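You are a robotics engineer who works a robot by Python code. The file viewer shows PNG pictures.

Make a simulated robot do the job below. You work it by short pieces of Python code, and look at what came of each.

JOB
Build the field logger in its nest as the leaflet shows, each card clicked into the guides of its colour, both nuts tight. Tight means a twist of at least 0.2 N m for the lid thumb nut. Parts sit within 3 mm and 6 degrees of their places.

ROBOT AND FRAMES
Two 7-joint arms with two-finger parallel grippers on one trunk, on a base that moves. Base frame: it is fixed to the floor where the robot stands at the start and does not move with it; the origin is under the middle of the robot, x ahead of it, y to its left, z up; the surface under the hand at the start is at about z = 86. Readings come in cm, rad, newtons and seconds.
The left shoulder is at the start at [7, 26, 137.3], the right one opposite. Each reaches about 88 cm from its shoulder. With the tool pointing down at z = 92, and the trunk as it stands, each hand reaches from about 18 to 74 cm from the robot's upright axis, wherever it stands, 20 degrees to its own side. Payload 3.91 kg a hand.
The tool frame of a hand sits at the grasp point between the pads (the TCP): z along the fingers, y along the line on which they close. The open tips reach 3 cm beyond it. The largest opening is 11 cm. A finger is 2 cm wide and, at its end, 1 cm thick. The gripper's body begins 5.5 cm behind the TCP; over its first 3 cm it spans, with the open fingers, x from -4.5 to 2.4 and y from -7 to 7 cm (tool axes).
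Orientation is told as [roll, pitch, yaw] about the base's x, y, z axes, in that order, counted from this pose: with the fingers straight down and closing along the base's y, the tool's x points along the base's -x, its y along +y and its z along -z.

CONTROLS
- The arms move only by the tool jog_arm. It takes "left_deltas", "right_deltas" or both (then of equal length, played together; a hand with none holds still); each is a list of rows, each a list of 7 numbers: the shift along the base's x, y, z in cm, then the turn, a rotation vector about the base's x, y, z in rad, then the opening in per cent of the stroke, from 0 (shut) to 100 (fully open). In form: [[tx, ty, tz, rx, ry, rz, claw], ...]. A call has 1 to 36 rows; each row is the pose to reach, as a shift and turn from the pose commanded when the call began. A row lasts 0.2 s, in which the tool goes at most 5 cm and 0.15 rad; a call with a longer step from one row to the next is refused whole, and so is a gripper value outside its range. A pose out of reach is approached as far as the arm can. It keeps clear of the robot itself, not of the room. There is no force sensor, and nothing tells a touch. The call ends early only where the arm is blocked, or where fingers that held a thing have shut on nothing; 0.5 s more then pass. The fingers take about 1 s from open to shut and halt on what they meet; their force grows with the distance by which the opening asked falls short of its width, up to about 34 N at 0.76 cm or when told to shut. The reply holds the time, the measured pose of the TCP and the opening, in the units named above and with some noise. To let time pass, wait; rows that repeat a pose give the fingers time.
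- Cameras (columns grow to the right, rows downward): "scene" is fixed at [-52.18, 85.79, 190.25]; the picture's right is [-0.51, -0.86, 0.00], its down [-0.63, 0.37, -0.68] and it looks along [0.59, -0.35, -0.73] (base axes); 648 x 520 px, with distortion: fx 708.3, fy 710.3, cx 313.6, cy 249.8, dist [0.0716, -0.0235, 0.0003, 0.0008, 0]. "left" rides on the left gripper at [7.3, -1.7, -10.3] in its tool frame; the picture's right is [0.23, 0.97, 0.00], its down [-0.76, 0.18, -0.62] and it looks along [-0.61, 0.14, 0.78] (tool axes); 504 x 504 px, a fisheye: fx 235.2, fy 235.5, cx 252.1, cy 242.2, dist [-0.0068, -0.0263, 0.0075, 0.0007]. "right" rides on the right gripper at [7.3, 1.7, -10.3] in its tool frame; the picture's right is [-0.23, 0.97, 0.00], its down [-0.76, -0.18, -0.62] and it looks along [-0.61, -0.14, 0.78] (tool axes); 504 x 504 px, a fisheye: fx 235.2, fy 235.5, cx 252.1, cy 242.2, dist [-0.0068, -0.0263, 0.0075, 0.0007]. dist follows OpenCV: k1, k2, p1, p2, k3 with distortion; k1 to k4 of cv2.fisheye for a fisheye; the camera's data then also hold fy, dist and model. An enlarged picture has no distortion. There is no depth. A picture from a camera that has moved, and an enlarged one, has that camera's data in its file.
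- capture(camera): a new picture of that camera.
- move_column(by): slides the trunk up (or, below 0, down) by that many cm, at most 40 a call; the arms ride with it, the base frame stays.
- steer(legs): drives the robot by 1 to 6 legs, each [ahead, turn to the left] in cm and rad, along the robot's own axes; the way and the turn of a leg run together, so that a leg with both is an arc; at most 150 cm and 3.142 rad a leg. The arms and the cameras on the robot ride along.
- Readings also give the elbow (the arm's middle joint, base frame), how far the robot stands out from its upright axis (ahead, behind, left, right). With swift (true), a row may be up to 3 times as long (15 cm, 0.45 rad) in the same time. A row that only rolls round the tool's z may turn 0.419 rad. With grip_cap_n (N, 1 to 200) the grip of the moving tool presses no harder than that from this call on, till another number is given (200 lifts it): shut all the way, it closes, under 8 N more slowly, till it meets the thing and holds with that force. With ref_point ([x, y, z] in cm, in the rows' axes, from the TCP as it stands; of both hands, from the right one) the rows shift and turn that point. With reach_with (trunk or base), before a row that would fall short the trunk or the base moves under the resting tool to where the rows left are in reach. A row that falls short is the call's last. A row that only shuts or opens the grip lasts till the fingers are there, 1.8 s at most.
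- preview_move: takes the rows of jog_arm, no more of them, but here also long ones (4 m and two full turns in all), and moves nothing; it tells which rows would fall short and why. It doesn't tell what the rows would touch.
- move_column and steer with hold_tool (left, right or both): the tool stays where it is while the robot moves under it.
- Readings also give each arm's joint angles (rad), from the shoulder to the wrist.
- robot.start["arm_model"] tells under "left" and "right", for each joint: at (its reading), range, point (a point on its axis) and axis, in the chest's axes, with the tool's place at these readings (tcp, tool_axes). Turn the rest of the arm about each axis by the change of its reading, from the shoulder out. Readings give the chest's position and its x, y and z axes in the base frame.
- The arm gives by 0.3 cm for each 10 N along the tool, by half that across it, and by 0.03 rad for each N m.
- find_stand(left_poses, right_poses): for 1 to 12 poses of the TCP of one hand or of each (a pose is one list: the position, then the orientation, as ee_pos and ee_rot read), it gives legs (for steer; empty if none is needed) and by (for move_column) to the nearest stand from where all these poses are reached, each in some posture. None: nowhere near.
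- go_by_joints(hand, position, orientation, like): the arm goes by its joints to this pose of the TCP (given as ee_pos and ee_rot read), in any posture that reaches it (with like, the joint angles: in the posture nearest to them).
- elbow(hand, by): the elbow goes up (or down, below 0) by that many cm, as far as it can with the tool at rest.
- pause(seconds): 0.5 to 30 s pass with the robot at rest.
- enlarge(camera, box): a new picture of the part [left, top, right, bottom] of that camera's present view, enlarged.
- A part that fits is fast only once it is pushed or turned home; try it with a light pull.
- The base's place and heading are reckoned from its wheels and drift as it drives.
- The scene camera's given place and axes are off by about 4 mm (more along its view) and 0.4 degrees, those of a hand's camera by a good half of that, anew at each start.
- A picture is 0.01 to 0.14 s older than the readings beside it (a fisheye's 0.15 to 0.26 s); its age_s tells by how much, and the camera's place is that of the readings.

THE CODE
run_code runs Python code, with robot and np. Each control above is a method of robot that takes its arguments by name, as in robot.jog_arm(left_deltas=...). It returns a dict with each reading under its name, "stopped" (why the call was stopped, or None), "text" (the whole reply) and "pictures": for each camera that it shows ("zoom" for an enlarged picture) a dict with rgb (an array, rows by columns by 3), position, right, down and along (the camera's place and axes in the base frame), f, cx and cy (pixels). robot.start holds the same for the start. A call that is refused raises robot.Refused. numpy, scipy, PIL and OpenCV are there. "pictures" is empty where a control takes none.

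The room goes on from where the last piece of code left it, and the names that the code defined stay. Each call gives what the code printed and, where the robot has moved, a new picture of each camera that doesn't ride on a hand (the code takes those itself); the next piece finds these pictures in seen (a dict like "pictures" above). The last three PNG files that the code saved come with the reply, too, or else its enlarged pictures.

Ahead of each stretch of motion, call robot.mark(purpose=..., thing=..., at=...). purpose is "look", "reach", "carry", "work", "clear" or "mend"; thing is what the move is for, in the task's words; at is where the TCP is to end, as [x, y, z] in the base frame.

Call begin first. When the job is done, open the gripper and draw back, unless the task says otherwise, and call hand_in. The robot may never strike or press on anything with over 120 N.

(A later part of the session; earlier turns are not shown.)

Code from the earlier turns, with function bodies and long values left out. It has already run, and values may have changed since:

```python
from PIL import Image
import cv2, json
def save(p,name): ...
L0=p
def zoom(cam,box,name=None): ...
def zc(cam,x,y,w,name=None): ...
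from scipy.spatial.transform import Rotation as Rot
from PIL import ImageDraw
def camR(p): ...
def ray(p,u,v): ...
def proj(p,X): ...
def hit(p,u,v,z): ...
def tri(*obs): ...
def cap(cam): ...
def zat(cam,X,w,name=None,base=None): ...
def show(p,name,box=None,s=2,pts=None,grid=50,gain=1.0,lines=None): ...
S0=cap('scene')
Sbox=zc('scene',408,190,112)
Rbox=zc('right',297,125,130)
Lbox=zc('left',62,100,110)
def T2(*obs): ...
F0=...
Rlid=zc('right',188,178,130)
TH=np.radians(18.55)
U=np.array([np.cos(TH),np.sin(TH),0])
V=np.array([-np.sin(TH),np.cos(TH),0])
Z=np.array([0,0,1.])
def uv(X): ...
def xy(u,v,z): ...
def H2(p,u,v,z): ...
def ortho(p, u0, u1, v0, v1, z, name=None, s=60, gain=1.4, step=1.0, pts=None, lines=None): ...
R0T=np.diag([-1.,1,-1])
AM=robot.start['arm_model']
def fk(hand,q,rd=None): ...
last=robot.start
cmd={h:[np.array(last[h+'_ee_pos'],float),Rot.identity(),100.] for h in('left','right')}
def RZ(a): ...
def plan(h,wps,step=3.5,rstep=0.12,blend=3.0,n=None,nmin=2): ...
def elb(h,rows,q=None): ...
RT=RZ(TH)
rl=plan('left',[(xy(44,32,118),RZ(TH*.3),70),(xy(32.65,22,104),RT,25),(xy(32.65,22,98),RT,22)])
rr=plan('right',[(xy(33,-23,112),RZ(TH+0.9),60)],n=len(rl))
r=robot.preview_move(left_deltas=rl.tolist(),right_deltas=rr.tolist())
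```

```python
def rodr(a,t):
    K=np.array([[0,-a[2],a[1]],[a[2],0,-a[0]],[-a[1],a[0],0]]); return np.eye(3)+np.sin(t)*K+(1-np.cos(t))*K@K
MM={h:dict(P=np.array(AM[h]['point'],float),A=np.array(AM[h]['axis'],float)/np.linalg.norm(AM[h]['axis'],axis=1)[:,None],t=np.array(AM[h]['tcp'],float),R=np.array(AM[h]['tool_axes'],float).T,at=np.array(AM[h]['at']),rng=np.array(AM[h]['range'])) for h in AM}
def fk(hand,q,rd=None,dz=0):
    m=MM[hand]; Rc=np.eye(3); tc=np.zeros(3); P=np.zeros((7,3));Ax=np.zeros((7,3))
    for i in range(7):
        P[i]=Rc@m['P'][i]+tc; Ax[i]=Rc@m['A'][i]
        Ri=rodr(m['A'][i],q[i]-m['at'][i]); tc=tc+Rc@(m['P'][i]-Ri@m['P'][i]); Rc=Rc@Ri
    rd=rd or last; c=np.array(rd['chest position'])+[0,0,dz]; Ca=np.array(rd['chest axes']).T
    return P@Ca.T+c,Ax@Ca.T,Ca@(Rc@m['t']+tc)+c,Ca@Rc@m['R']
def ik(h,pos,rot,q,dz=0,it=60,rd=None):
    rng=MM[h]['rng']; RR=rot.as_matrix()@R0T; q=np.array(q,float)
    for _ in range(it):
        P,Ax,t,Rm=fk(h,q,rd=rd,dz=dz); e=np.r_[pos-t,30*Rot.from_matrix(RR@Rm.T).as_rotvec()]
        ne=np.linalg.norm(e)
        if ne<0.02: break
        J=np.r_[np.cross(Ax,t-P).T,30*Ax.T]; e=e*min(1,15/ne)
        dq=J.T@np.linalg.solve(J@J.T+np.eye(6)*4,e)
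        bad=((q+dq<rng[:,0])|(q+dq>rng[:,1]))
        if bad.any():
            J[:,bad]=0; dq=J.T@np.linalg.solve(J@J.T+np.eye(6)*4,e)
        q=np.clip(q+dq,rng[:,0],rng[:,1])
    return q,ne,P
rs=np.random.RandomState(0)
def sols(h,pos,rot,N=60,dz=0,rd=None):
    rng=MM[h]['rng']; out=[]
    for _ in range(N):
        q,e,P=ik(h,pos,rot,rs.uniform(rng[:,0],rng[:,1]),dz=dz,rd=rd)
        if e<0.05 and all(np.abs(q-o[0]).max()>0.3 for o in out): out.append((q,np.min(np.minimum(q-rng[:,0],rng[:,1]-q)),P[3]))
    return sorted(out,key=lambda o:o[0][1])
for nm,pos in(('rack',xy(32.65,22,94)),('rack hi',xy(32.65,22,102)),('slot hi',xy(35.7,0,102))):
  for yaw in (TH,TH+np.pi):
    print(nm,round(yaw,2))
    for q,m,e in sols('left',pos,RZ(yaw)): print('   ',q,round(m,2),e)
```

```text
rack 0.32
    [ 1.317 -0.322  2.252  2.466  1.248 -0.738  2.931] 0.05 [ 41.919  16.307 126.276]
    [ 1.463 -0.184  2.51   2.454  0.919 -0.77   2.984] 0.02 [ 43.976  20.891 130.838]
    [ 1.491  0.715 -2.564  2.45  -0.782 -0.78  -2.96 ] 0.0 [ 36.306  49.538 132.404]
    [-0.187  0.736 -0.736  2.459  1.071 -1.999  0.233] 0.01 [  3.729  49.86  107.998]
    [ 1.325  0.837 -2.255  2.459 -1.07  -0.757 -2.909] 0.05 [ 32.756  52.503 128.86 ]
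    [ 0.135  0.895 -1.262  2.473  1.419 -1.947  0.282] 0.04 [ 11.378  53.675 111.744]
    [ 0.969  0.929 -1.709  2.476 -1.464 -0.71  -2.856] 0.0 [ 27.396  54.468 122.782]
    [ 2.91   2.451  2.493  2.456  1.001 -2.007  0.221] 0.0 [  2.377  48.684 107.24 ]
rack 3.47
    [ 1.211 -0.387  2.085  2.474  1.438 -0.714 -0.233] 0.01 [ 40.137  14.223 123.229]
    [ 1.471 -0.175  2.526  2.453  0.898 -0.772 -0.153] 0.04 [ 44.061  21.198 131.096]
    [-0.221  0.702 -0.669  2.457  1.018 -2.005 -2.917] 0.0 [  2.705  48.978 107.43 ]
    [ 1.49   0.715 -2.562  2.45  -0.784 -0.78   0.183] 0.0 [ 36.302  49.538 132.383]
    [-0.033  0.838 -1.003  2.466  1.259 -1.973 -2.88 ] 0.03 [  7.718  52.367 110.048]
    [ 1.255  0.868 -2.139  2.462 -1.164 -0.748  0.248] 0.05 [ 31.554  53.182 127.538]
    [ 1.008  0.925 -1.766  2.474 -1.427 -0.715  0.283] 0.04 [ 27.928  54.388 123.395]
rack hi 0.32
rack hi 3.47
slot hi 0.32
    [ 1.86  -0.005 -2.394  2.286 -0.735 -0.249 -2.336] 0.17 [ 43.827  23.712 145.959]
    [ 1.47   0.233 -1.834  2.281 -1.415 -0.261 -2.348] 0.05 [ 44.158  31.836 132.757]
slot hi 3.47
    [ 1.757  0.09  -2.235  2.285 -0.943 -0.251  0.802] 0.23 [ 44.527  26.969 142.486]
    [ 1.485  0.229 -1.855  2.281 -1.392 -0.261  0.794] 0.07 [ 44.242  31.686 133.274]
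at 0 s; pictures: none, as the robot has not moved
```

```python
def fam(h,pos,rot,dz=0,q7=None):
    out=[]; rng=MM[h]['rng']
    for q1,q2,q3,q5 in [(2.3,-.3,-2.5,-.2),(2.1,-.1,-2.5,-.4),(1.9,0.1,-2.5,-.6),(1.7,.4,-2.4,-.8),(1.5,.6,-2.2,-1),(1.3,.7,-1.9,-1.2),(2.1,-.2,-1.7,-1.1),(1.1,.5,-1.5,-1.4),(2.2,-.4,-2.1,-.7)]:
        for s7 in ([-2,0,2] if q7 is None else [q7]):
            q,e,P=ik(h,pos,rot,[q1,q2,q3,2.0,q5,-.3,s7],dz=dz)
            if e<0.05 and all(np.abs(q-o[0]).max()>0.2 for o in out): out.append((q,np.min(np.minimum(q-rng[:,0],rng[:,1]-q)),uv(P[3])))
    return sorted(out,key=lambda o:o[0][4])
def pf(nm,h,pos,rot,dz=0):
    print(nm,'dz',dz)
    for q,m,e in fam(h,pos,rot,dz): print('   ',q,round(m,2),e)
D=np.radians
pf('lid R','right',xy(32.7,-25.3,91),RZ(D(-71.5)))
pf('lid R hi','right',xy(32.7,-25.3,104),RZ(D(-71.5)))
pf('lid R box','right',xy(35.7,0.5,100),RZ(D(-71.5)))
pf('lid L','left',xy(32.7,-25.3,91),RZ(D(108.5)))
for v in (18.4,22,29.2):
    pf('rack %g'%v,'left',xy(32.65,v,99),RZ(TH+np.pi),5.5)
pf('slot red','left',xy(35.7,6,102),RZ(TH+np.pi),5.5)
for dz in (5.5,0,-10):
    pf('bar','left',np.array([61.3,56.8,89.2]),RZ(D(4)),dz)
    pf('batt','left',np.array([67.5,33.4,93]),RZ(D(59.5)),dz)
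    pf('nut2','left',np.array([75,18.4,89.3]),RZ(D(18.5))*Rot.from_rotvec([0,-.3,0]),dz)
```

```text
lid R dz 0
    [ 1.263  0.333 -1.908  1.892 -1.24  -0.412 -1.925] 0.23 [ 28.135 -47.016 125.255]
    [ 1.408  0.262 -2.147  1.912 -1.026 -0.346 -1.865] 0.42 [ 30.548 -45.392 129.654]
    [ 1.584  0.099 -2.475  1.936 -0.699 -0.271 -1.761] 0.09 [ 33.621 -40.683 135.419]
lid R hi dz 0
    [ 1.522  0.348 -1.783  2.172 -1.407 -0.167 -1.649] 0.06 [ 29.737 -48.033 134.888]
    [ 1.686  0.294 -2.023  2.18  -1.161 -0.142 -1.633] 0.31 [ 30.678 -46.498 140.269]
    [ 1.821  0.213 -2.231  2.187 -0.933 -0.122 -1.615] 0.33 [ 31.416 -43.9   144.793]
    [ 1.997  0.027 -2.541  2.194 -0.554 -0.1   -1.579] 0.02 [ 32.235 -37.507 150.66 ]
lid R box dz 0
    [ 1.362 -0.349 -1.749  1.564 -1.463 -0.196 -1.544] 0.0 [ 35.237 -22.592 129.647]
    [ 1.527 -0.39  -1.934  1.614 -1.226 -0.056 -1.463] 0.01 [ 35.795 -21.465 134.741]
lid L dz 0
    [ 1.054 -0.369 -1.58   1.028 -1.465 -0.503 -1.447] 0.0 [ 37.738  -2.668 120.443]
    [ 1.179 -0.387 -1.811  1.095 -1.326 -0.282 -1.327] 0.01 [ 38.843  -3.611 123.722]
    [ 0.303 -0.389 -0.733  1.335 -0.276 -1.827  2.972] 0.01 [ 21.434   3.09  105.373]
    [ 0.318 -0.366 -0.836  1.344  0.018 -1.825  2.771] 0.04 [ 21.97    3.514 105.234]
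    [ 0.368 -0.355 -0.998  1.311  0.508 -1.834  2.433] 0.05 [ 23.167   3.217 105.702]
rack 18.4 dz 5.5
    [ 1.165  0.747 -1.989  2.442 -1.333 -0.721  0.424] 0.07 [ 47.739  36.345 129.967]
    [ 1.328  0.676 -2.254  2.434 -1.104 -0.742  0.396] 0.08 [ 49.883  33.671 133.498]
    [ 1.454  0.576 -2.486  2.428 -0.872 -0.759  0.366] 0.08 [ 51.474  30.207 136.594]
rack 22 dz 5.5
    [ 0.932  0.933 -1.675  2.458 -1.466 -0.718  0.259] 0.0 [ 42.786  43.203 127.693]
    [ 1.141  0.902 -1.983  2.45  -1.261 -0.742  0.238] 0.06 [ 45.373  41.665 131.021]
    [ 1.429  0.763 -2.463  2.438 -0.869 -0.776  0.181] 0.08 [ 49.321  36.968 136.393]
rack 29.2 dz 5.5
    [ 0.779  1.243 -1.558  2.42  -1.211 -0.709 -0.206] 0.09 [ 36.015  52.077 132.12 ]
    [ 1.08   1.227 -1.954  2.415 -1.051 -0.72  -0.225] 0.1 [ 38.278  51.139 134.547]
    [ 1.439  1.128 -2.474  2.409 -0.778 -0.736 -0.257] 0.09 [ 42.034  48.509 138.08 ]
slot red dz 5.5
    [ 1.288  0.406 -1.86   2.295 -1.444 -0.459  0.651] 0.02 [ 51.205  23.118 131.964]
    [ 1.546  0.277 -2.252  2.297 -1.034 -0.455  0.654] 0.22 [ 52.466  18.282 139.984]
    [ 1.714  0.093 -2.556  2.298 -0.67  -0.453  0.66 ] 0.01 [ 51.267  12.148 145.695]
bar dz 5.5
batt dz 5.5
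nut2 dz 5.5
bar dz 0
batt dz 0
    [ 1.427  0.187 -2.561  0.574 -0.736  0.682 -2.897] 0.01 [ 51.374  15.851 129.414]
nut2 dz 0
bar dz -10
    [ 1.453  0.548 -2.371  0.412 -1.023  0.71   1.755] 0.19 [ 51.742  28.923 121.211]
    [ 1.544  0.591 -2.557  0.634 -0.807  0.728  1.999] 0.01 [ 51.71   30.821 123.908]
batt dz -10
    [ 1.466  0.241 -1.729  0.363 -1.409  0.134  2.751] 0.06 [ 52.052  16.346 122.956]
    [ 1.691  0.272 -2.543  0.894 -0.815  0.634 -2.853] 0.02 [ 52.574  18.734 129.233]
nut2 dz -10
    [ 1.408 -0.145 -2.467  0.261 -0.887  0.497  2.688] 0.1 [ 46.895   3.926 118.953]
    [ 1.308 -0.056 -0.837  0.08  -0.874 -0.775  1.531] 0.05 [ 48.405   6.514 119.561]
    [ 1.479 -0.102 -2.561  0.468 -0.772  0.485  2.868] 0.01 [ 48.223   5.399 121.349]
at 0 s; pictures: none, as the robot has not moved
```

```python
def best(h,pos,rot,dz=0):
    f=fam(h,pos,rot,dz); f=[o for o in f if o[0][2]<-1.2 and o[0][4]<0 and o[0][5]>-1.3]
    if not f: return None
    rng=MM[h]['rng']
    return max(f,key=lambda o:np.min(np.minimum(o[0]-rng[:,0],rng[:,1]-o[0])))
def RY(a): return Rot.from_rotvec([0,a,0])
tests=[('lid',xy(32.7,-25.3,91),RZ(D(108.5))),('lid hi',xy(32.7,-25.3,100),RZ(D(108.5))),('posts',xy(38.9,2.7,95),RZ(D(288.5))),('posts hi',xy(38.9,2.7,101),RZ(D(288.5))),
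('cradle hi',xy(37.7,-5.3,103),RZ(D(198.5))),('hole3 hi',xy(32.1,-6.5,102),RZ(D(108.5))),('studL',xy(35.7,10,98),RZ(D(198.5))),('pipe3',xy(47.2,27.8,94),RZ(D(108.5))),
('bar tilt',np.array([61.3,56.8,89.2]),RZ(D(4))*RY(-.25)),('batt tilt',np.array([67.5,33.4,93]),RZ(D(59.5))*RY(-.25))]
for nm,p_,r_ in tests:
    for dz in (5.5,-5,-10):
        print(nm,dz,best('left',p_,r_,dz))
q0=np.array(last['left_joint angles'])
for tgt in (xy(42,24,112),xy(38,22,105)):
    b=best('left',tgt,RZ(TH+np.pi),5.5); print(b)
    if b:
        for t in np.linspace(0,1,11):
            P,Ax,tc,Rm=fk('left',q0+(b[0]-q0)*t,dz=5.5); print(round(t,1),uv(tc),uv(Rm[:,2]),uv(P[3]))
print('column',hit(S0,520,495,28),hit(S0,440,450,25))
```

```text
lid 5.5 (array([ 0.929, -0.382, -1.549,  0.839, -1.334, -0.611, -1.679]), np.float64(0.01927219608651548), array([ 35.268,  -2.317, 122.593]))
lid -5 (array([ 1.276, -0.375, -1.753,  1.222, -1.409, -0.233, -1.216]), np.float64(0.026789763641720865), array([ 40.309,  -3.689, 121.903]))
lid -10 (array([ 1.384, -0.369, -1.705,  1.324, -1.464, -0.153, -1.122]), np.float64(0.002392447037482981), array([ 41.359,  -3.856, 120.585]))
lid hi 5.5 (array([ 1.246, -0.378, -1.77 ,  1.187, -1.386, -0.25 , -1.248]), np.float64(0.023858257481693845), array([ 39.919,  -3.653, 131.416]))
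lid hi -5 (array([ 1.495, -0.367, -1.694,  1.397, -1.464, -0.053, -1.053]), np.float64(0.0017729829915693607), array([ 41.915,  -3.99 , 129.369]))
lid hi -10 (array([ 1.8  , -0.387, -1.87 ,  1.525, -1.193,  0.229, -0.895]), np.float64(0.014596772050636087), array([ 40.941,  -4.253, 134.172]))
posts 5.5 (array([ 1.385,  0.271, -2.219,  1.98 , -0.977, -0.428,  1.96 ]), np.float64(0.3469753334930661), array([ 51.562,  18.282, 134.162]))
posts -5 (array([ 1.656,  0.26 , -2.188,  2.23 , -1.032, -0.28 ,  2.188]), np.float64(0.2837059408212572), array([ 52.456,  17.515, 133.741]))
posts -10 (array([ 1.903,  0.178, -2.33 ,  2.317, -0.829, -0.178,  2.262]), np.float64(0.19656851508499562), array([ 50.658,  15.18 , 137.609]))
posts hi 5.5 (array([ 1.538,  0.263, -2.208,  2.133, -1.018, -0.355,  2.101]), np.float64(0.35740240288623815), array([ 52.379,  17.693, 139.768]))
posts hi -5 (array([ 1.932,  0.181, -2.322,  2.331, -0.827, -0.157,  2.272]), np.float64(0.18259459171271608), array([ 50.38 ,  15.368, 143.655]))
posts hi -10 (array([ 2.077,  0.203, -2.28 ,  2.385, -0.815, -0.035,  2.308]), np.float64(0.1279888652485175), array([ 48.586,  16.725, 143.762]))
cradle hi 5.5 (array([ 1.538,  0.086, -2.073,  2.007, -1.118, -0.236,  0.627]), np.float64(0.34758056015182826), array([ 50.903,  10.907, 140.122]))
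cradle hi -5 (array([ 1.914,  0.042, -2.133,  2.182, -0.935, -0.006,  0.791]), np.float64(0.33093389323343825), array([ 48.883,   9.94 , 143.554]))
cradle hi -10 (array([ 2.047,  0.066, -2.085,  2.223, -0.917,  0.114,  0.822]), np.float64(0.28983642927436826), array([ 47.408,  11.323, 143.363]))
hole3 hi 5.5 (array([ 1.566, -0.089, -2.18 ,  2.07 , -1.023, -0.282, -0.737]), np.float64(0.3122859721739938), array([ 48.47 ,   4.945, 140.91 ]))
hole3 hi -5 (array([ 1.842, -0.071, -2.041,  2.252, -1.021, -0.078, -0.584]), np.float64(0.2611728720023607), array([ 47.766,   5.686, 141.058]))
hole3 hi -10 (array([ 1.842,  0.003, -1.815,  2.3  , -1.211,  0.045, -0.547]), np.float64(0.21295190807052577), array([ 48.674,   8.045, 136.771]))
studL 5.5 (array([ 1.441,  0.396, -2.313,  2.256, -0.976, -0.57 ,  0.48 ]), np.float64(0.25296966370990015), array([ 52.204,  23.068, 136.149]))
studL -5 (array([ 1.871,  0.226, -2.521,  2.5  , -0.736, -0.432,  0.683]), np.float64(0.013651495441568962), array([ 51.446,  17.251, 140.958]))
studL -10 None
pipe3 5.5 (array([ 1.17 ,  1.076, -1.917,  1.903, -0.947, -0.392, -2.084]), np.float64(0.5186643916517707), array([ 42.545,  46.805, 133.871]))
pipe3 -5 (array([ 1.683,  1.114, -2.251,  2.153, -1.046, -0.263, -1.868]), np.float64(0.3148756859566828), array([ 43.275,  47.603, 132.516]))
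pipe3 -10 (array([ 1.834,  1.147, -2.235,  2.241, -1.168, -0.17 , -1.796]), np.float64(0.2724300114494609), array([ 42.251,  48.568, 130.133]))
bar tilt 5.5 (array([ 1.071,  0.521, -2.143,  0.233, -0.537,  0.538,  1.883]), np.float64(0.1982656546148691), array([ 47.734,  28.912, 125.027]))
bar tilt -5 (array([ 1.313,  0.832, -1.827,  0.833, -0.869,  0.124,  1.737]), np.float64(0.5974186110016976), array([ 48.295,  38.61 , 124.536]))
bar tilt -10 (array([ 1.434,  0.892, -1.855,  0.958, -0.951,  0.101,  1.779]), np.float64(0.5149127018800074), array([ 47.997,  40.406, 122.93 ]))
batt tilt 5.5 (array([ 1.312,  0.111, -2.562,  0.532, -0.759,  0.382, -2.848]), np.float64(0.0039056527926586426), array([ 49.644,  13.407, 130.676]))
batt tilt -5 (array([ 1.317,  0.334, -1.46 ,  0.676, -1.34 , -0.412,  2.906]), np.float64(0.09552084120018112), array([ 51.678,  20.114, 123.47 ]))
batt tilt -10 (array([ 1.663,  0.301, -2.302,  1.006, -1.058,  0.191, -2.892]), np.float64(0.10953610898240962), array([ 52.647,  19.266, 128.666]))
(array([ 1.831,  1.052, -2.163,  2.485, -1.241, -0.204,  0.114]), np.float64(0.02777574597224408), array([ 44.535,  45.808, 146.573]))
0.0 [ 50.566  37.982 121.972] [ 0.    -0.001 -1.   ] [ 33.539  51.8   158.026]
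0.1 [ 47.859  40.134 119.98 ] [-0.001 -0.044 -0.999] [ 30.389  54.706 155.462]
0.2 [ 45.367  40.079 117.228] [-0.014 -0.106 -0.994] [ 28.388  56.727 151.947]
0.3 [ 43.383  38.143 114.356] [-0.035 -0.173 -0.984] [ 27.733  57.781 148.018]
0.4 [ 41.946  34.904 111.912] [-0.063 -0.233 -0.97 ] [ 28.441  57.865 144.247]
0.5 [ 40.947  31.086 110.211] [-0.094 -0.273 -0.957] [ 30.359  57.056 141.174]
0.6 [ 40.271  27.422 109.316] [-0.12  -0.283 -0.952] [ 33.178  55.495 139.243]
0.7 [ 39.906  24.543 109.12 ] [-0.133 -0.259 -0.957] [ 36.482  53.372 138.762]
0.8 [ 39.969  22.892 109.488] [-0.122 -0.2   -0.972] [ 39.794  50.906 139.87 ]
0.9 [ 40.633  22.7   110.397] [-0.078 -0.112 -0.991] [ 42.627  48.316 142.537]
1.0 [ 42.     24.001 111.999] [ 0. -0. -1.] [ 44.535  45.808 146.573]
(array([ 1.566,  0.917, -2.211,  2.473, -1.138, -0.493,  0.199]), np.float64(0.04011564376557297), array([ 47.589,  41.554, 140.876]))
0.0 [ 50.566  37.982 121.972] [ 0.    -0.001 -1.   ] [ 33.539  51.8   158.026]
0.1 [ 47.651  40.311 118.828] [-0.004 -0.038 -0.999] [ 30.695  54.791 154.849]
0.2 [ 44.819  40.239 115.033] [-0.022 -0.091 -0.996] [ 28.958  56.78  150.809]
0.3 [ 42.376  38.105 111.247] [-0.049 -0.151 -0.987] [ 28.503  57.691 146.401]
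0.4 [ 40.384  34.533 108.023] [-0.08  -0.204 -0.976] [ 29.352  57.523 142.154]
0.5 [ 38.769  30.313 105.671] [-0.112 -0.239 -0.964] [ 31.38   56.352 138.568]
0.6 [ 37.461  26.25  104.232] [-0.138 -0.248 -0.959] [ 34.326  54.318 136.066]
0.7 [ 36.503  23.034 103.559] [-0.149 -0.227 -0.962] [ 37.834  51.608 134.951]
0.8 [ 36.091  21.142 103.469] [-0.135 -0.175 -0.975] [ 41.495  48.435 135.389]
0.9 [ 36.51   20.801 103.899] [-0.086 -0.098 -0.991] [ 44.881  45.015 137.401]
1.0 [ 38.002  22.002 104.999] [-0. -0. -1.] [ 47.589  41.554 140.876]
column [-13.722   6.923  28.   ] [ 5.665 14.835 25.   ]
at 0 s; pictures: none, as the robot has not moved
```

```python
def rep(r,h='left'):
    global last
    last=r
    print('stopped',r['stopped'],'| t',r['clock'],'| uv',uv(r[h+'_ee_pos']),'cmd',uv(cmd[h][0]),'rot',r[h+'_ee_rot'],'cmd',cmd[h][1].as_euler('xyz'),'open',r[h+'_opening'])
    print('   q',r[h+'_joint angles'],'elbow',uv(r[h+'_elbow']),'chest',r['chest position'])
    extra=[k for k in r if k not in robot.start and k not in('pictures',)]
    for k in extra: print('   ',k,r[k])
def mark(purpose,thing,at): robot.mark(purpose=purpose,thing=thing,at=[float(a) for a in at])
def column(by,hold=None):
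    r=robot.move_column(by=by,**({'hold_tool':hold} if hold else {}))
    for h in cmd:
        if hold not in (h,'both'): cmd[h][0]=cmd[h][0]+Z*by
    rep(r); return r
def play(left=None,right=None,quiet=False,**kw):
    global last
    a={}
    if left is not None: a['left_deltas']=np.asarray(left).tolist()
    if right is not None: a['right_deltas']=np.asarray(right).tolist()
    r=robot.jog_arm(**a,**kw)
    for h,rows in(('left',left),('right',right)):
        if rows is not None:
            e=np.asarray(rows)[-1]; cmd[h]=[cmd[h][0]+e[:3],Rot.from_rotvec(e[3:6])*cmd[h][1],float(e[6])]
            if not quiet or r['stopped']: rep(r,h)
    last=r
    if r['stopped']: print(r['text'])
    return r
def pv(left=None,right=None):
    a={}
    if left is not None: a['left_deltas']=np.asarray(left).tolist()
    if right is not None: a['right_deltas']=np.asarray(right).tolist()
    t=robot.preview_move(**a)['text']; print('preview:',t); return 'short' not in t
mark('reach','red card',xy(32.65,22,93.5))
r=column(5.5); print(r['text'])
rl=plan('left',[(xy(48,25,120),RZ(-0.3),40)])
rr=plan('right',[(xy(52,-23,136),RZ(-0.3),None)])
n=max(len(rl),len(rr)); rl=plan('left',[(xy(48,25,120),RZ(-0.3),40)],n=n)
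pv(rl,rr)
for h,rw in(('left',rl),('right',rr)):
    E=elb(h,rw)
    for q,e,er in E[::3]+E[-1:]: print(h,q,uv(e),round(er,2))
pf('park','right',xy(52,-23,136),RZ(-.3))
```

```text
stopped None | t 1.3 | uv [ 50.701  38.026 121.82 ] cmd [ 50.679  38.086 121.92 ] rot [-0.002, 0.001, 0.0] cmd [0. 0. 0.] open 10.99
   q [-0.326, 2.033, 0.07, 2.112, -1.1, 0.23, 2.262] elbow [ 33.381  51.918 157.9  ] chest [0.09, 0.02, 142.87]
clock: 1.3
left_ee_pos: [35.97, 52.18, 121.82]
left_ee_rot: [-0.002, 0.001, 0.0]
left_opening: 10.99
left_joint angles: [-0.326, 2.033, 0.07, 2.112, -1.1, 0.23, 2.262]
left_elbow: [15.13, 59.84, 157.9]
right_ee_pos: [31.48, 3.51, 128.11]
right_ee_rot: [0.001, 0.002, 0.0]
right_opening: 11.0
right_joint angles: [2.105, -0.117, -1.63, 2.131, -1.169, 0.379, -2.403]
right_elbow: [39.04, -18.74, 161.18]
trunk travel left (down, up): [-93.8, 0.2]
robot x, y, heading: [-0.32, 0.31, -0.001]
stands out: [47.6, 28.4, 68.1, 32.3]
chest position: [0.09, 0.02, 142.87]
chest axes: [[1.0, 0.0, -0.0006], [0.0, 1.0, -0.0007], [0.0006, 0.0007, 1.0]]
preview: every row is in reach
left [-0.345  2.041  0.086  2.127 -1.09   0.224  2.272] [ 34.     51.467 158.161] 0.0
left [-0.478  2.114  0.199  2.222 -1.016  0.183  2.344] [ 36.503  49.022 159.257] 0.0
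left [-0.613  2.216  0.311  2.298 -0.935  0.136  2.417] [ 39.531  45.448 160.376] 0.0
left [-0.693  2.296  0.38   2.334 -0.887  0.106  2.461] [ 41.564  42.563 160.958] 0.0
left [-0.693  2.296  0.38   2.334 -0.887  0.106  2.461] [ 41.564  42.563 160.958] 0.0
right [ 2.108 -0.093 -1.642  2.109 -1.176  0.391 -2.436] [ 31.105 -30.926 161.793] 0.0
right [ 2.133  0.026 -1.741  1.907 -1.226  0.479 -2.679] [ 29.769 -35.244 162.629] 0.0
right [ 2.165  0.051 -1.883  1.587 -1.281  0.59  -2.957] [ 29.076 -36.121 163.317] 0.0
right [ 2.287 -0.042 -2.245  1.375 -1.014  0.833 -3.002] [ 27.885 -32.589 166.156] 0.16
right [ 2.287 -0.042 -2.245  1.375 -1.014  0.833 -3.002] [ 27.885 -32.589 166.156] 0.16
park dz 0
    [ 2.293 -0.045 -2.255  1.38  -0.997  0.837 -2.994] 0.01 [ 27.782 -32.432 166.323]
    [ 2.362 -0.085 -2.405  1.426 -0.755  0.897 -2.861] 0.14 [ 26.677 -30.843 167.944]
    [ 2.415 -0.129 -2.54   1.458 -0.523  0.934 -2.733] 0.03 [ 25.838 -29.159 169.057]
at 1 s; pictures: scene
```

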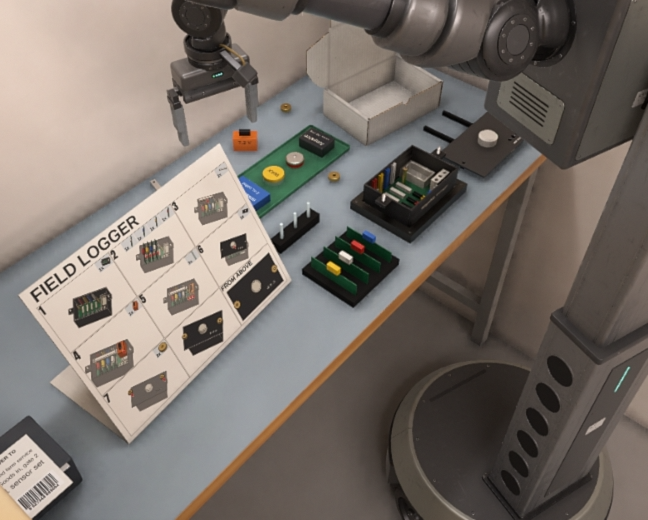

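```python
S1=cap('scene'); Sbat=zc('scene',255,128,108); Slid=zc('scene',482,140,108); Sbox1=zc('scene',408,192,120)
Rbox1=zat('right',xy(35.7,0.5,91),110); R1=cap('right')
for tgt,yaw in((xy(54,-19,136),-.7),(xy(52,-19,140),-.7),(xy(54,-19,136),-1.0)):
    rr=plan('right',[(tgt,RZ(yaw),None)]); E=elb('right',rr); print(len(rr))
    for q,e,er in E[::3]+E[-1:]: print(q,uv(e),round(er,2))
show(Sbat,'a.png',gain=1.3);show(Slid,'b.png',gain=1.4); show(R1,'c.png',s=1.5,gain=1.2)
```

```text
10
[ 2.107 -0.098 -1.642  2.102 -1.177  0.392 -2.419] [ 31.145 -30.741 161.761] 0.0
[ 2.127 -0.019 -1.737  1.851 -1.235  0.485 -2.534] [ 30.302 -33.649 162.382] 0.0
[ 2.15  -0.04  -1.874  1.473 -1.302  0.608 -2.676] [ 30.249 -32.882 162.716] 0.0
[ 2.155 -0.139 -2.036  1.115 -1.351  0.756 -2.814] [ 31.038 -29.435 162.161] 0.0
[ 2.155 -0.139 -2.036  1.115 -1.351  0.756 -2.814] [ 31.038 -29.435 162.161] 0.0
10
[ 2.111 -0.097 -1.638  2.104 -1.177  0.397 -2.416] [ 31.059 -30.77  161.904] 0.0
[ 2.157 -0.007 -1.71   1.869 -1.245  0.517 -2.519] [ 29.581 -33.871 163.442] 0.0
[ 2.21  -0.018 -1.841  1.509 -1.33   0.655 -2.664] [ 28.83  -33.236 164.73 ] 0.0
[ 2.238 -0.112 -2.006  1.166 -1.395  0.806 -2.813] [ 29.207 -29.842 164.918] 0.0
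[ 2.238 -0.112 -2.006  1.166 -1.395  0.806 -2.813] [ 29.207 -29.842 164.918] 0.0
11
[ 2.106 -0.1   -1.64   2.105 -1.177  0.391 -2.404] [ 31.167 -30.672 161.738] 0.0
[ 2.12  -0.023 -1.718  1.886 -1.235  0.471 -2.416] [ 30.443 -33.513 162.197] 0.0
[ 2.136 -0.023 -1.823  1.567 -1.304  0.567 -2.444] [ 30.285 -33.535 162.45 ] 0.0
[ 2.143 -0.115 -1.977  1.166 -1.375  0.705 -2.517] [ 31.053 -30.291 162.005] 0.0
[ 2.142 -0.137 -2.009  1.101 -1.385  0.734 -2.533] [ 31.228 -29.538 161.822] 0.0
at 1 s; pictures: a.png, b.png, c.png
```

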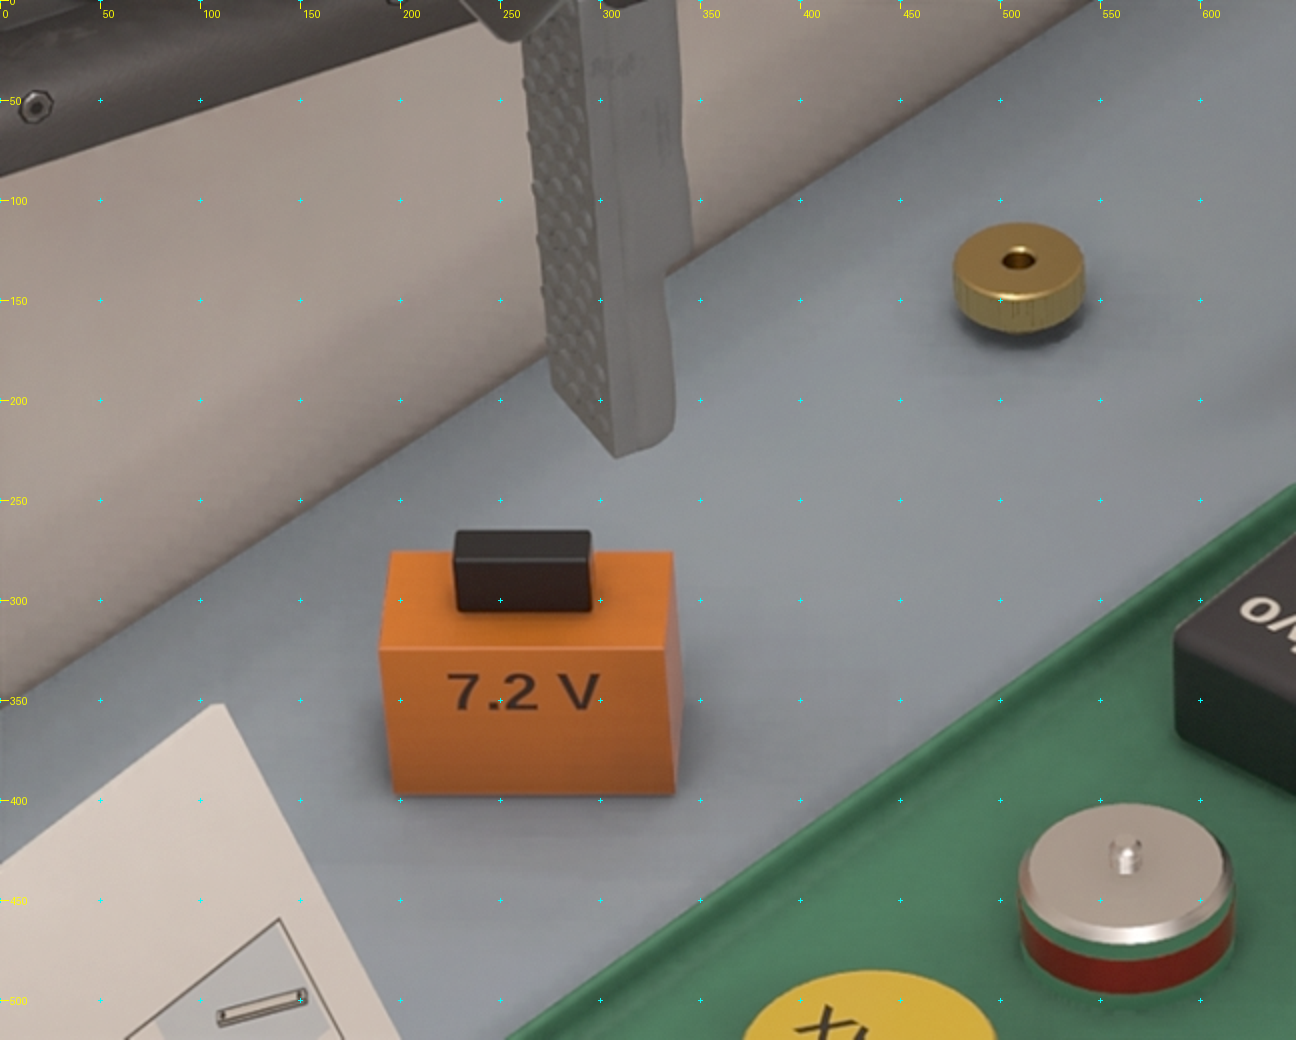

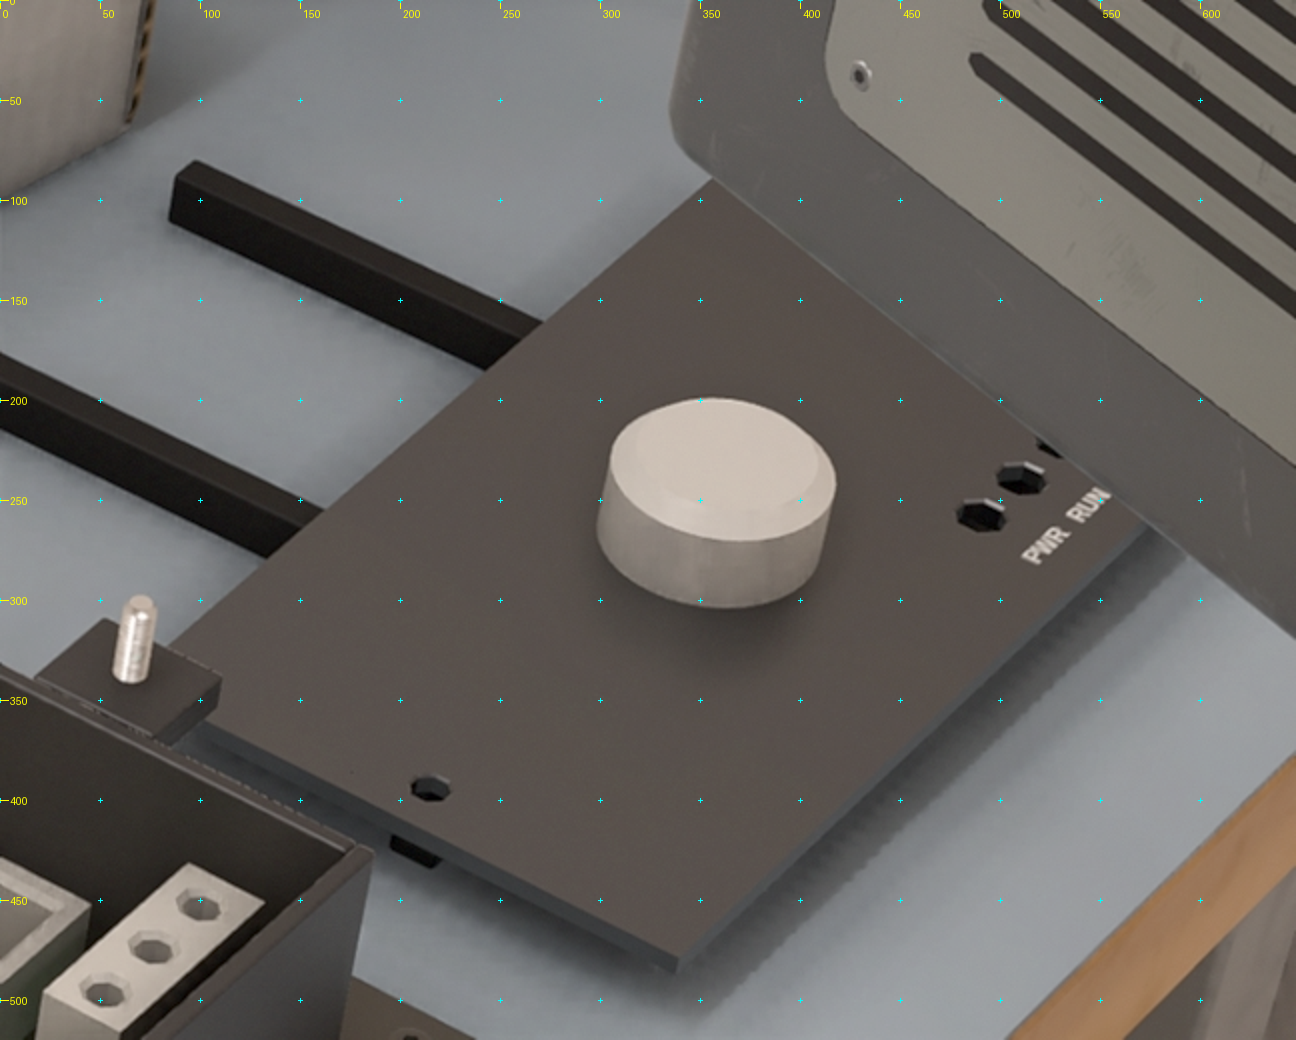

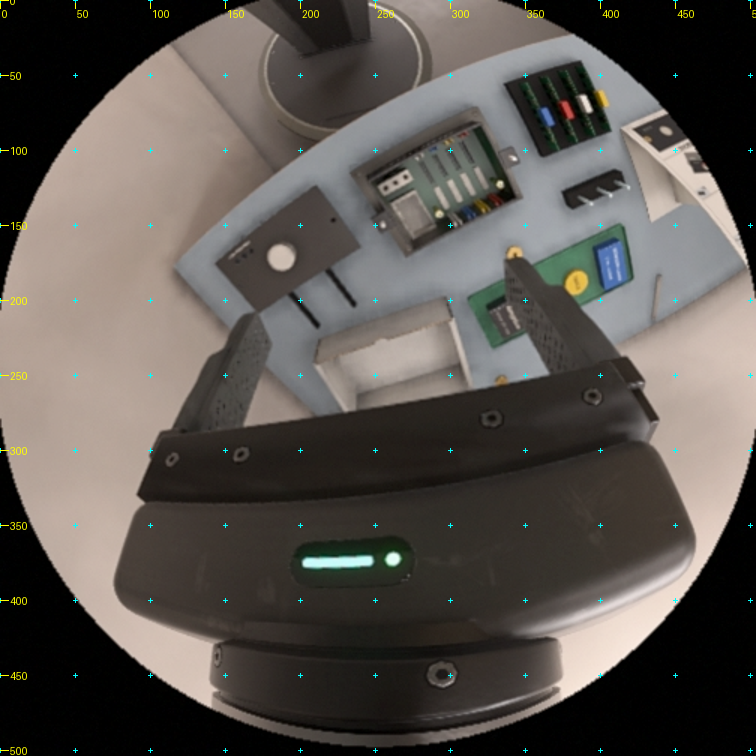

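```python
Rbar=zc('right',437,198,84); Rlid1=zc('right',192,168,120)
rr=plan('right',[(xy(46,-11,132),RZ(-.4),None),(xy(54,-19,136),RZ(-.8),None)],blend=6)
rl=plan('left',[(xy(48,25,120),RZ(-0.3),28)],n=len(rr))
if pv(rl,rr):
    mark('reach','red card',xy(32.65,22,93.5)); r=play(rl,rr)
q0=np.array(last['left_joint angles'])
tgt=xy(38,19,105); b=best('left',tgt,RZ(TH+np.pi)); print(b)
for t in np.linspace(0,1,11):
    P,Ax,tc,Rm=fk('left',q0+(b[0]-q0)*t); print(round(t,1),uv(tc),uv(Rm[:,2]),uv(P[3]))
```

```text
preview: every row is in reach
stopped None | t 3.8 | uv [ 47.955  24.876 120.06 ] cmd [ 48.  25. 120.] rot [-0.004, -0.001, -0.3] cmd [ 0.   0.  -0.3] open 3.04
   q [-0.689, 2.295, 0.375, 2.335, -0.883, 0.106, 2.459] elbow [ 41.483  42.712 160.95 ] chest [-0.05, 0.05, 142.75]
    left joints allow a turn about the tool's z of [5.411, -0.524]
    right joints allow a turn about the tool's z of [5.76, -0.873]
stopped None | t 3.8 | uv [ 53.796 -19.075 136.02 ] cmd [ 54. -19. 136.] rot [-0.001, -0.004, -0.795] cmd [ 0.   0.  -0.8] open 11.0
   q [2.206, -0.143, -2.129, 1.18, -1.216, 0.82, -2.627] elbow [ 30.128 -29.286 163.7  ] chest [-0.05, 0.05, 142.75]
    left joints allow a turn about the tool's z of [5.411, -0.524]
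    right joints allow a turn about the tool's z of [5.76, -0.873]
(array([ 1.557,  0.798, -2.185,  2.468, -1.157, -0.481,  0.323]), np.float64(0.04493608503755997), array([ 49.626,  37.515, 140.58 ]))
0.0 [ 47.938  24.933 119.982] [ 0.001 -0.004 -1.   ] [ 41.354  42.684 160.925]
0.1 [ 47.306  31.646 119.866] [ 0.053 -0.007 -0.999] [ 36.357  48.55  160.032]
0.2 [ 45.01   35.524 117.805] [ 0.064 -0.046 -0.997] [ 32.121  53.223 156.795]
0.3 [ 42.229  36.151 114.372] [ 0.047 -0.116 -0.992] [ 29.38   56.343 151.843]
0.4 [ 39.696  33.851 110.599] [ 0.01  -0.201 -0.98 ] [ 28.587  57.702 146.079]
0.5 [ 37.63   29.585 107.423] [-0.041 -0.277 -0.96 ] [ 29.845  57.271 140.517]
0.6 [ 35.972  24.671 105.309] [-0.098 -0.321 -0.942] [ 32.893  55.201 136.12 ]
0.7 [ 34.74   20.421 104.196] [-0.145 -0.315 -0.938] [ 37.173  51.787 133.646]
0.8 [ 34.267  17.823 103.776] [-0.159 -0.254 -0.954] [ 41.93   47.421 133.547]
0.9 [ 35.163  17.359 103.918] [-0.116 -0.144 -0.983] [ 46.341  42.529 135.932]
1.0 [ 38.002  19.002 104.999] [-0. -0. -1.] [ 49.626  37.515 140.58 ]
at 4 s; pictures: scene, 058_zoom.png, 059_zoom.png
```

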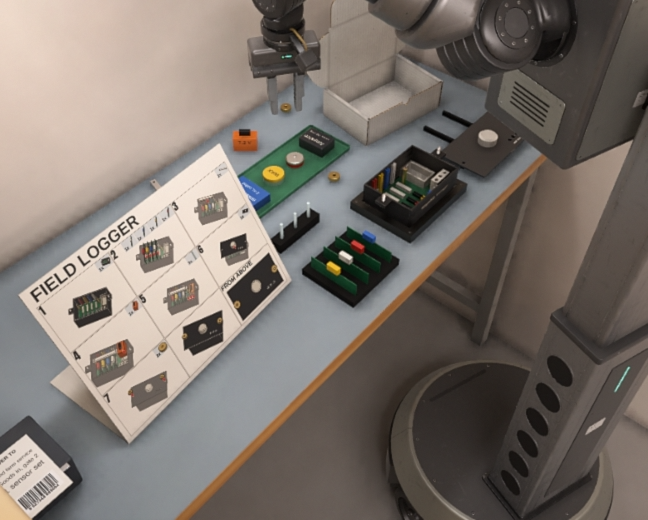

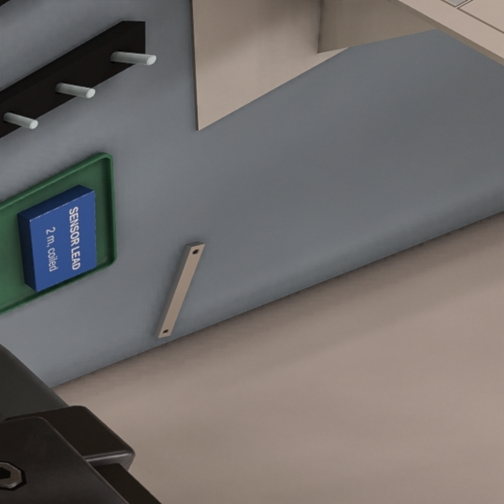

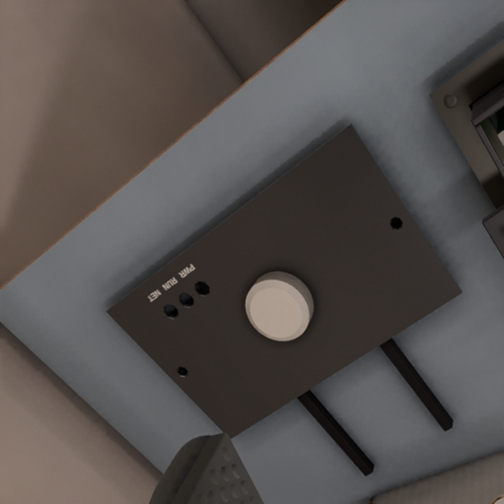

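```python
L1=cap('left'); L1rk=zat('left',xy(32.7,24,90),120,base=L1); L1box=zat('left',xy(35.7,0.5,91),130,base=L1); L1p=zat('left',xy(47.2,23.8,91),84,base=L1); L1n=zat('left',xy(52.2,5.6,87),84,base=L1); rd1=last
mark('reach','red card',xy(32.65,22,93.5))
r=robot.go_by_joints(hand='left',position=tgt.tolist(),orientation=[0,0,float(TH-np.pi)],like=b[0].tolist())
cmd['left'][0]=tgt.copy(); cmd['left'][1]=RZ(TH-np.pi); rep(r)
L2=cap('left'); rd2=last
L2rk=zat('left',xy(32.7,24,90),150,base=L2); L2box=zat('left',xy(35.7,0.5,91),130,base=L2)
show(L2,'a.png',s=1.5,gain=1.2); show(L2rk,'b.png',gain=1.4); show(L2box,'c.png',gain=1.5)
```

```text
stopped None | t 8.7 | uv [ 38.055  19.043 105.09 ] cmd [ 38.  19. 105.] rot [0.001, -0.003, -2.82] cmd [ 0.     0.    -2.818] open 3.04
   q [1.548, 0.805, -2.175, 2.471, -1.164, -0.485, 0.319] elbow [ 49.587  37.63  140.07 ] chest [0.0, 0.04, 142.75]
at 9 s; pictures: scene, a.png, b.png, c.png
```

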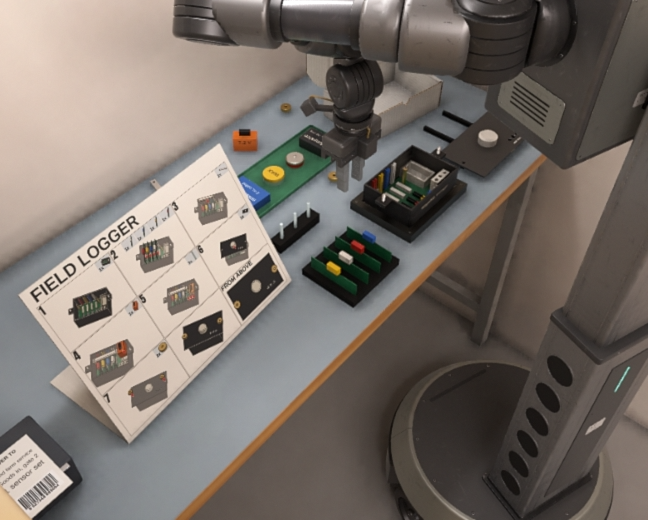

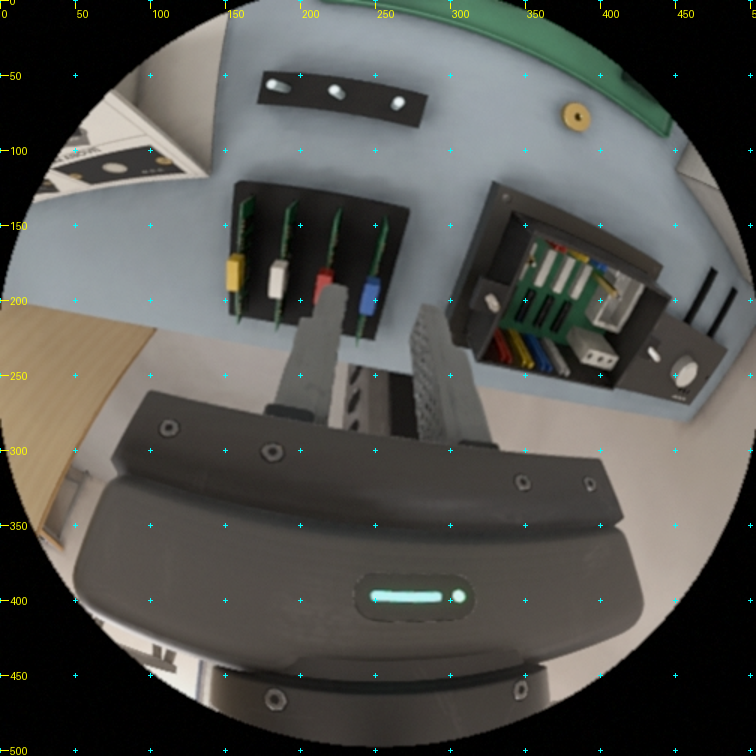

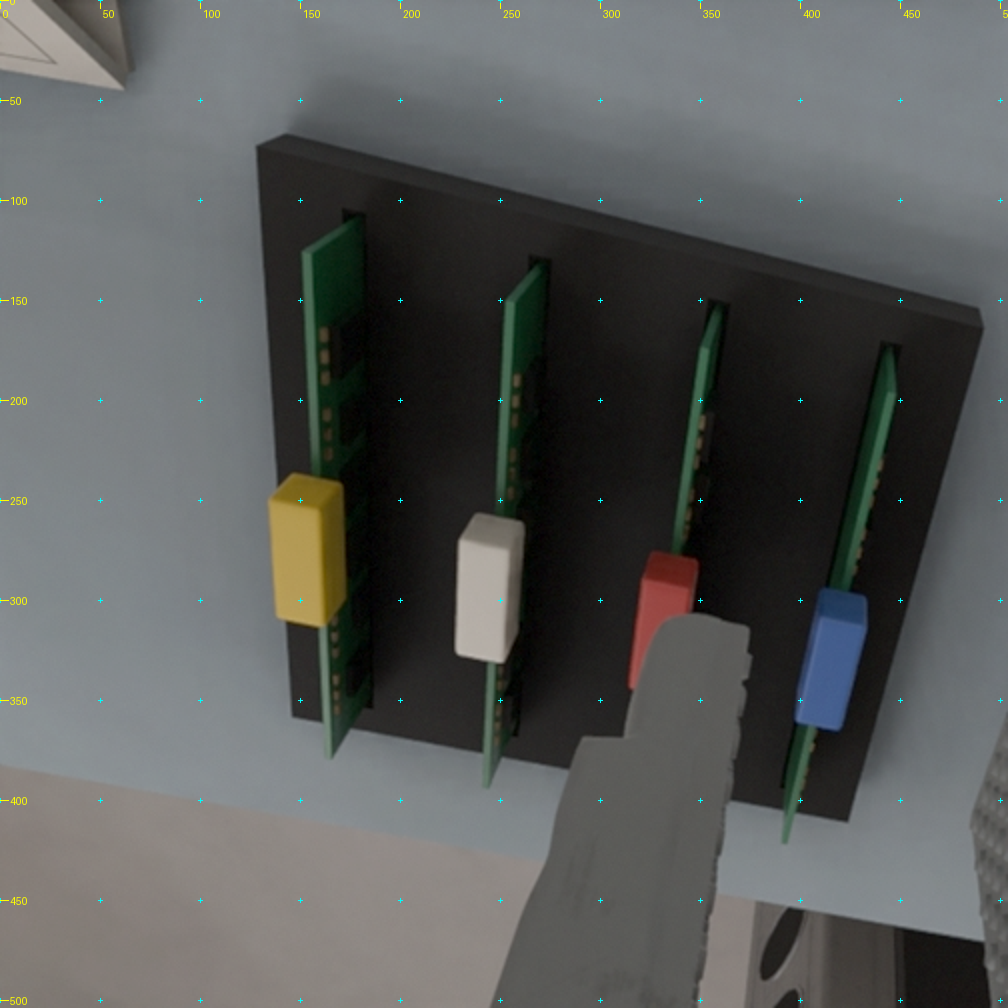

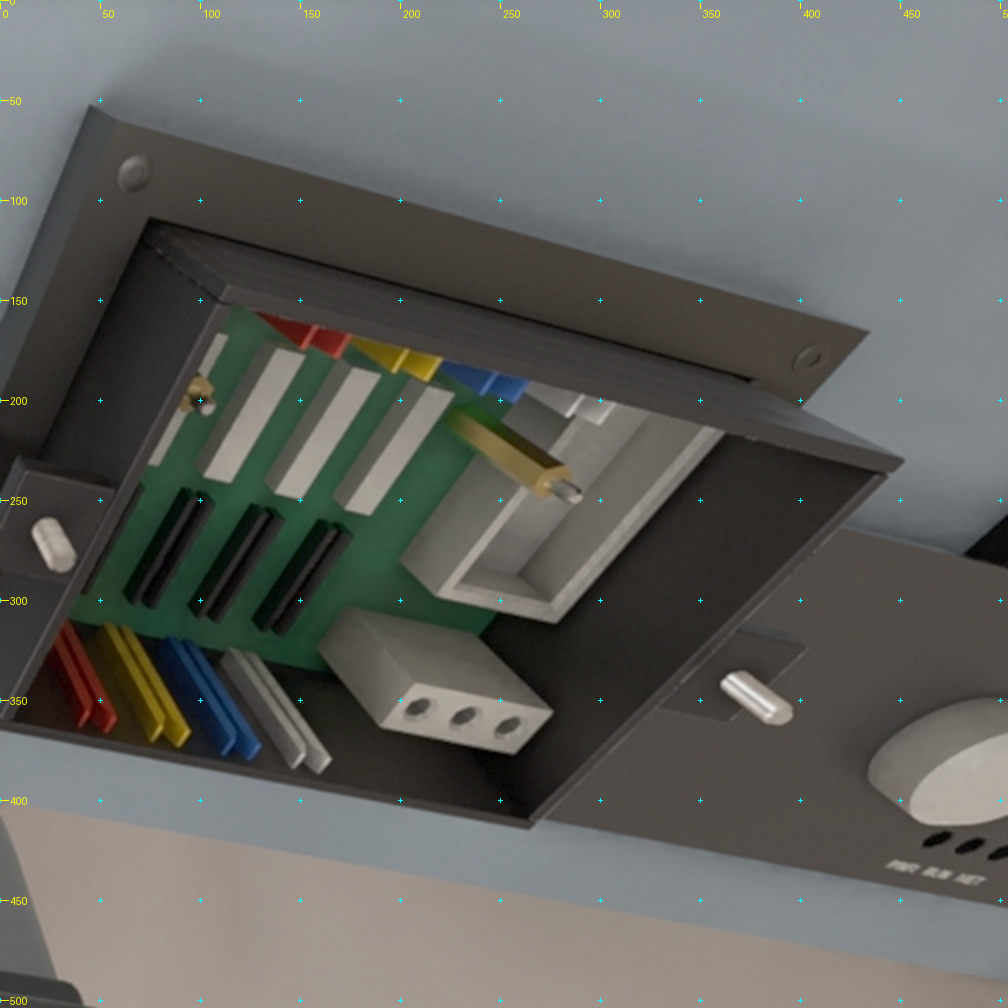

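```python
def toolR(rot): return (Rot.from_euler('xyz',rot) if not isinstance(rot,Rot) else rot).as_matrix()@R0T
for p,rd in((L0,robot.start),(L1,rd1),(L2,rd2)):
    Rm=toolR(rd['left_ee_rot']); print(Rm.T@(p['position']-rd['left_ee_pos']),Rot.from_matrix(Rm.T@camR(p)).as_rotvec()*1000)
L2p=zat('left',xy(47.2,23.8,91),130,base=L2); L2n=zat('left',xy(52.2,5.6,87),84,base=L2)
L2f=zc('left',255,215,110); S2f=zc('scene',350,170,108)
show(L1rk,'a.png',gain=1.4); show(L1box,'b.png',gain=1.5); show(L2p,'c.png',gain=1.3)
```

```text
[  7.48   -1.82  -10.287] [-565.235 -449.31  1287.399]
[  7.491  -1.712 -10.271] [-569.001 -452.223 1285.53 ]
[  7.245  -1.74  -10.334] [-566.799 -446.908 1289.365]
at 9 s; pictures: a.png, b.png, c.png
```

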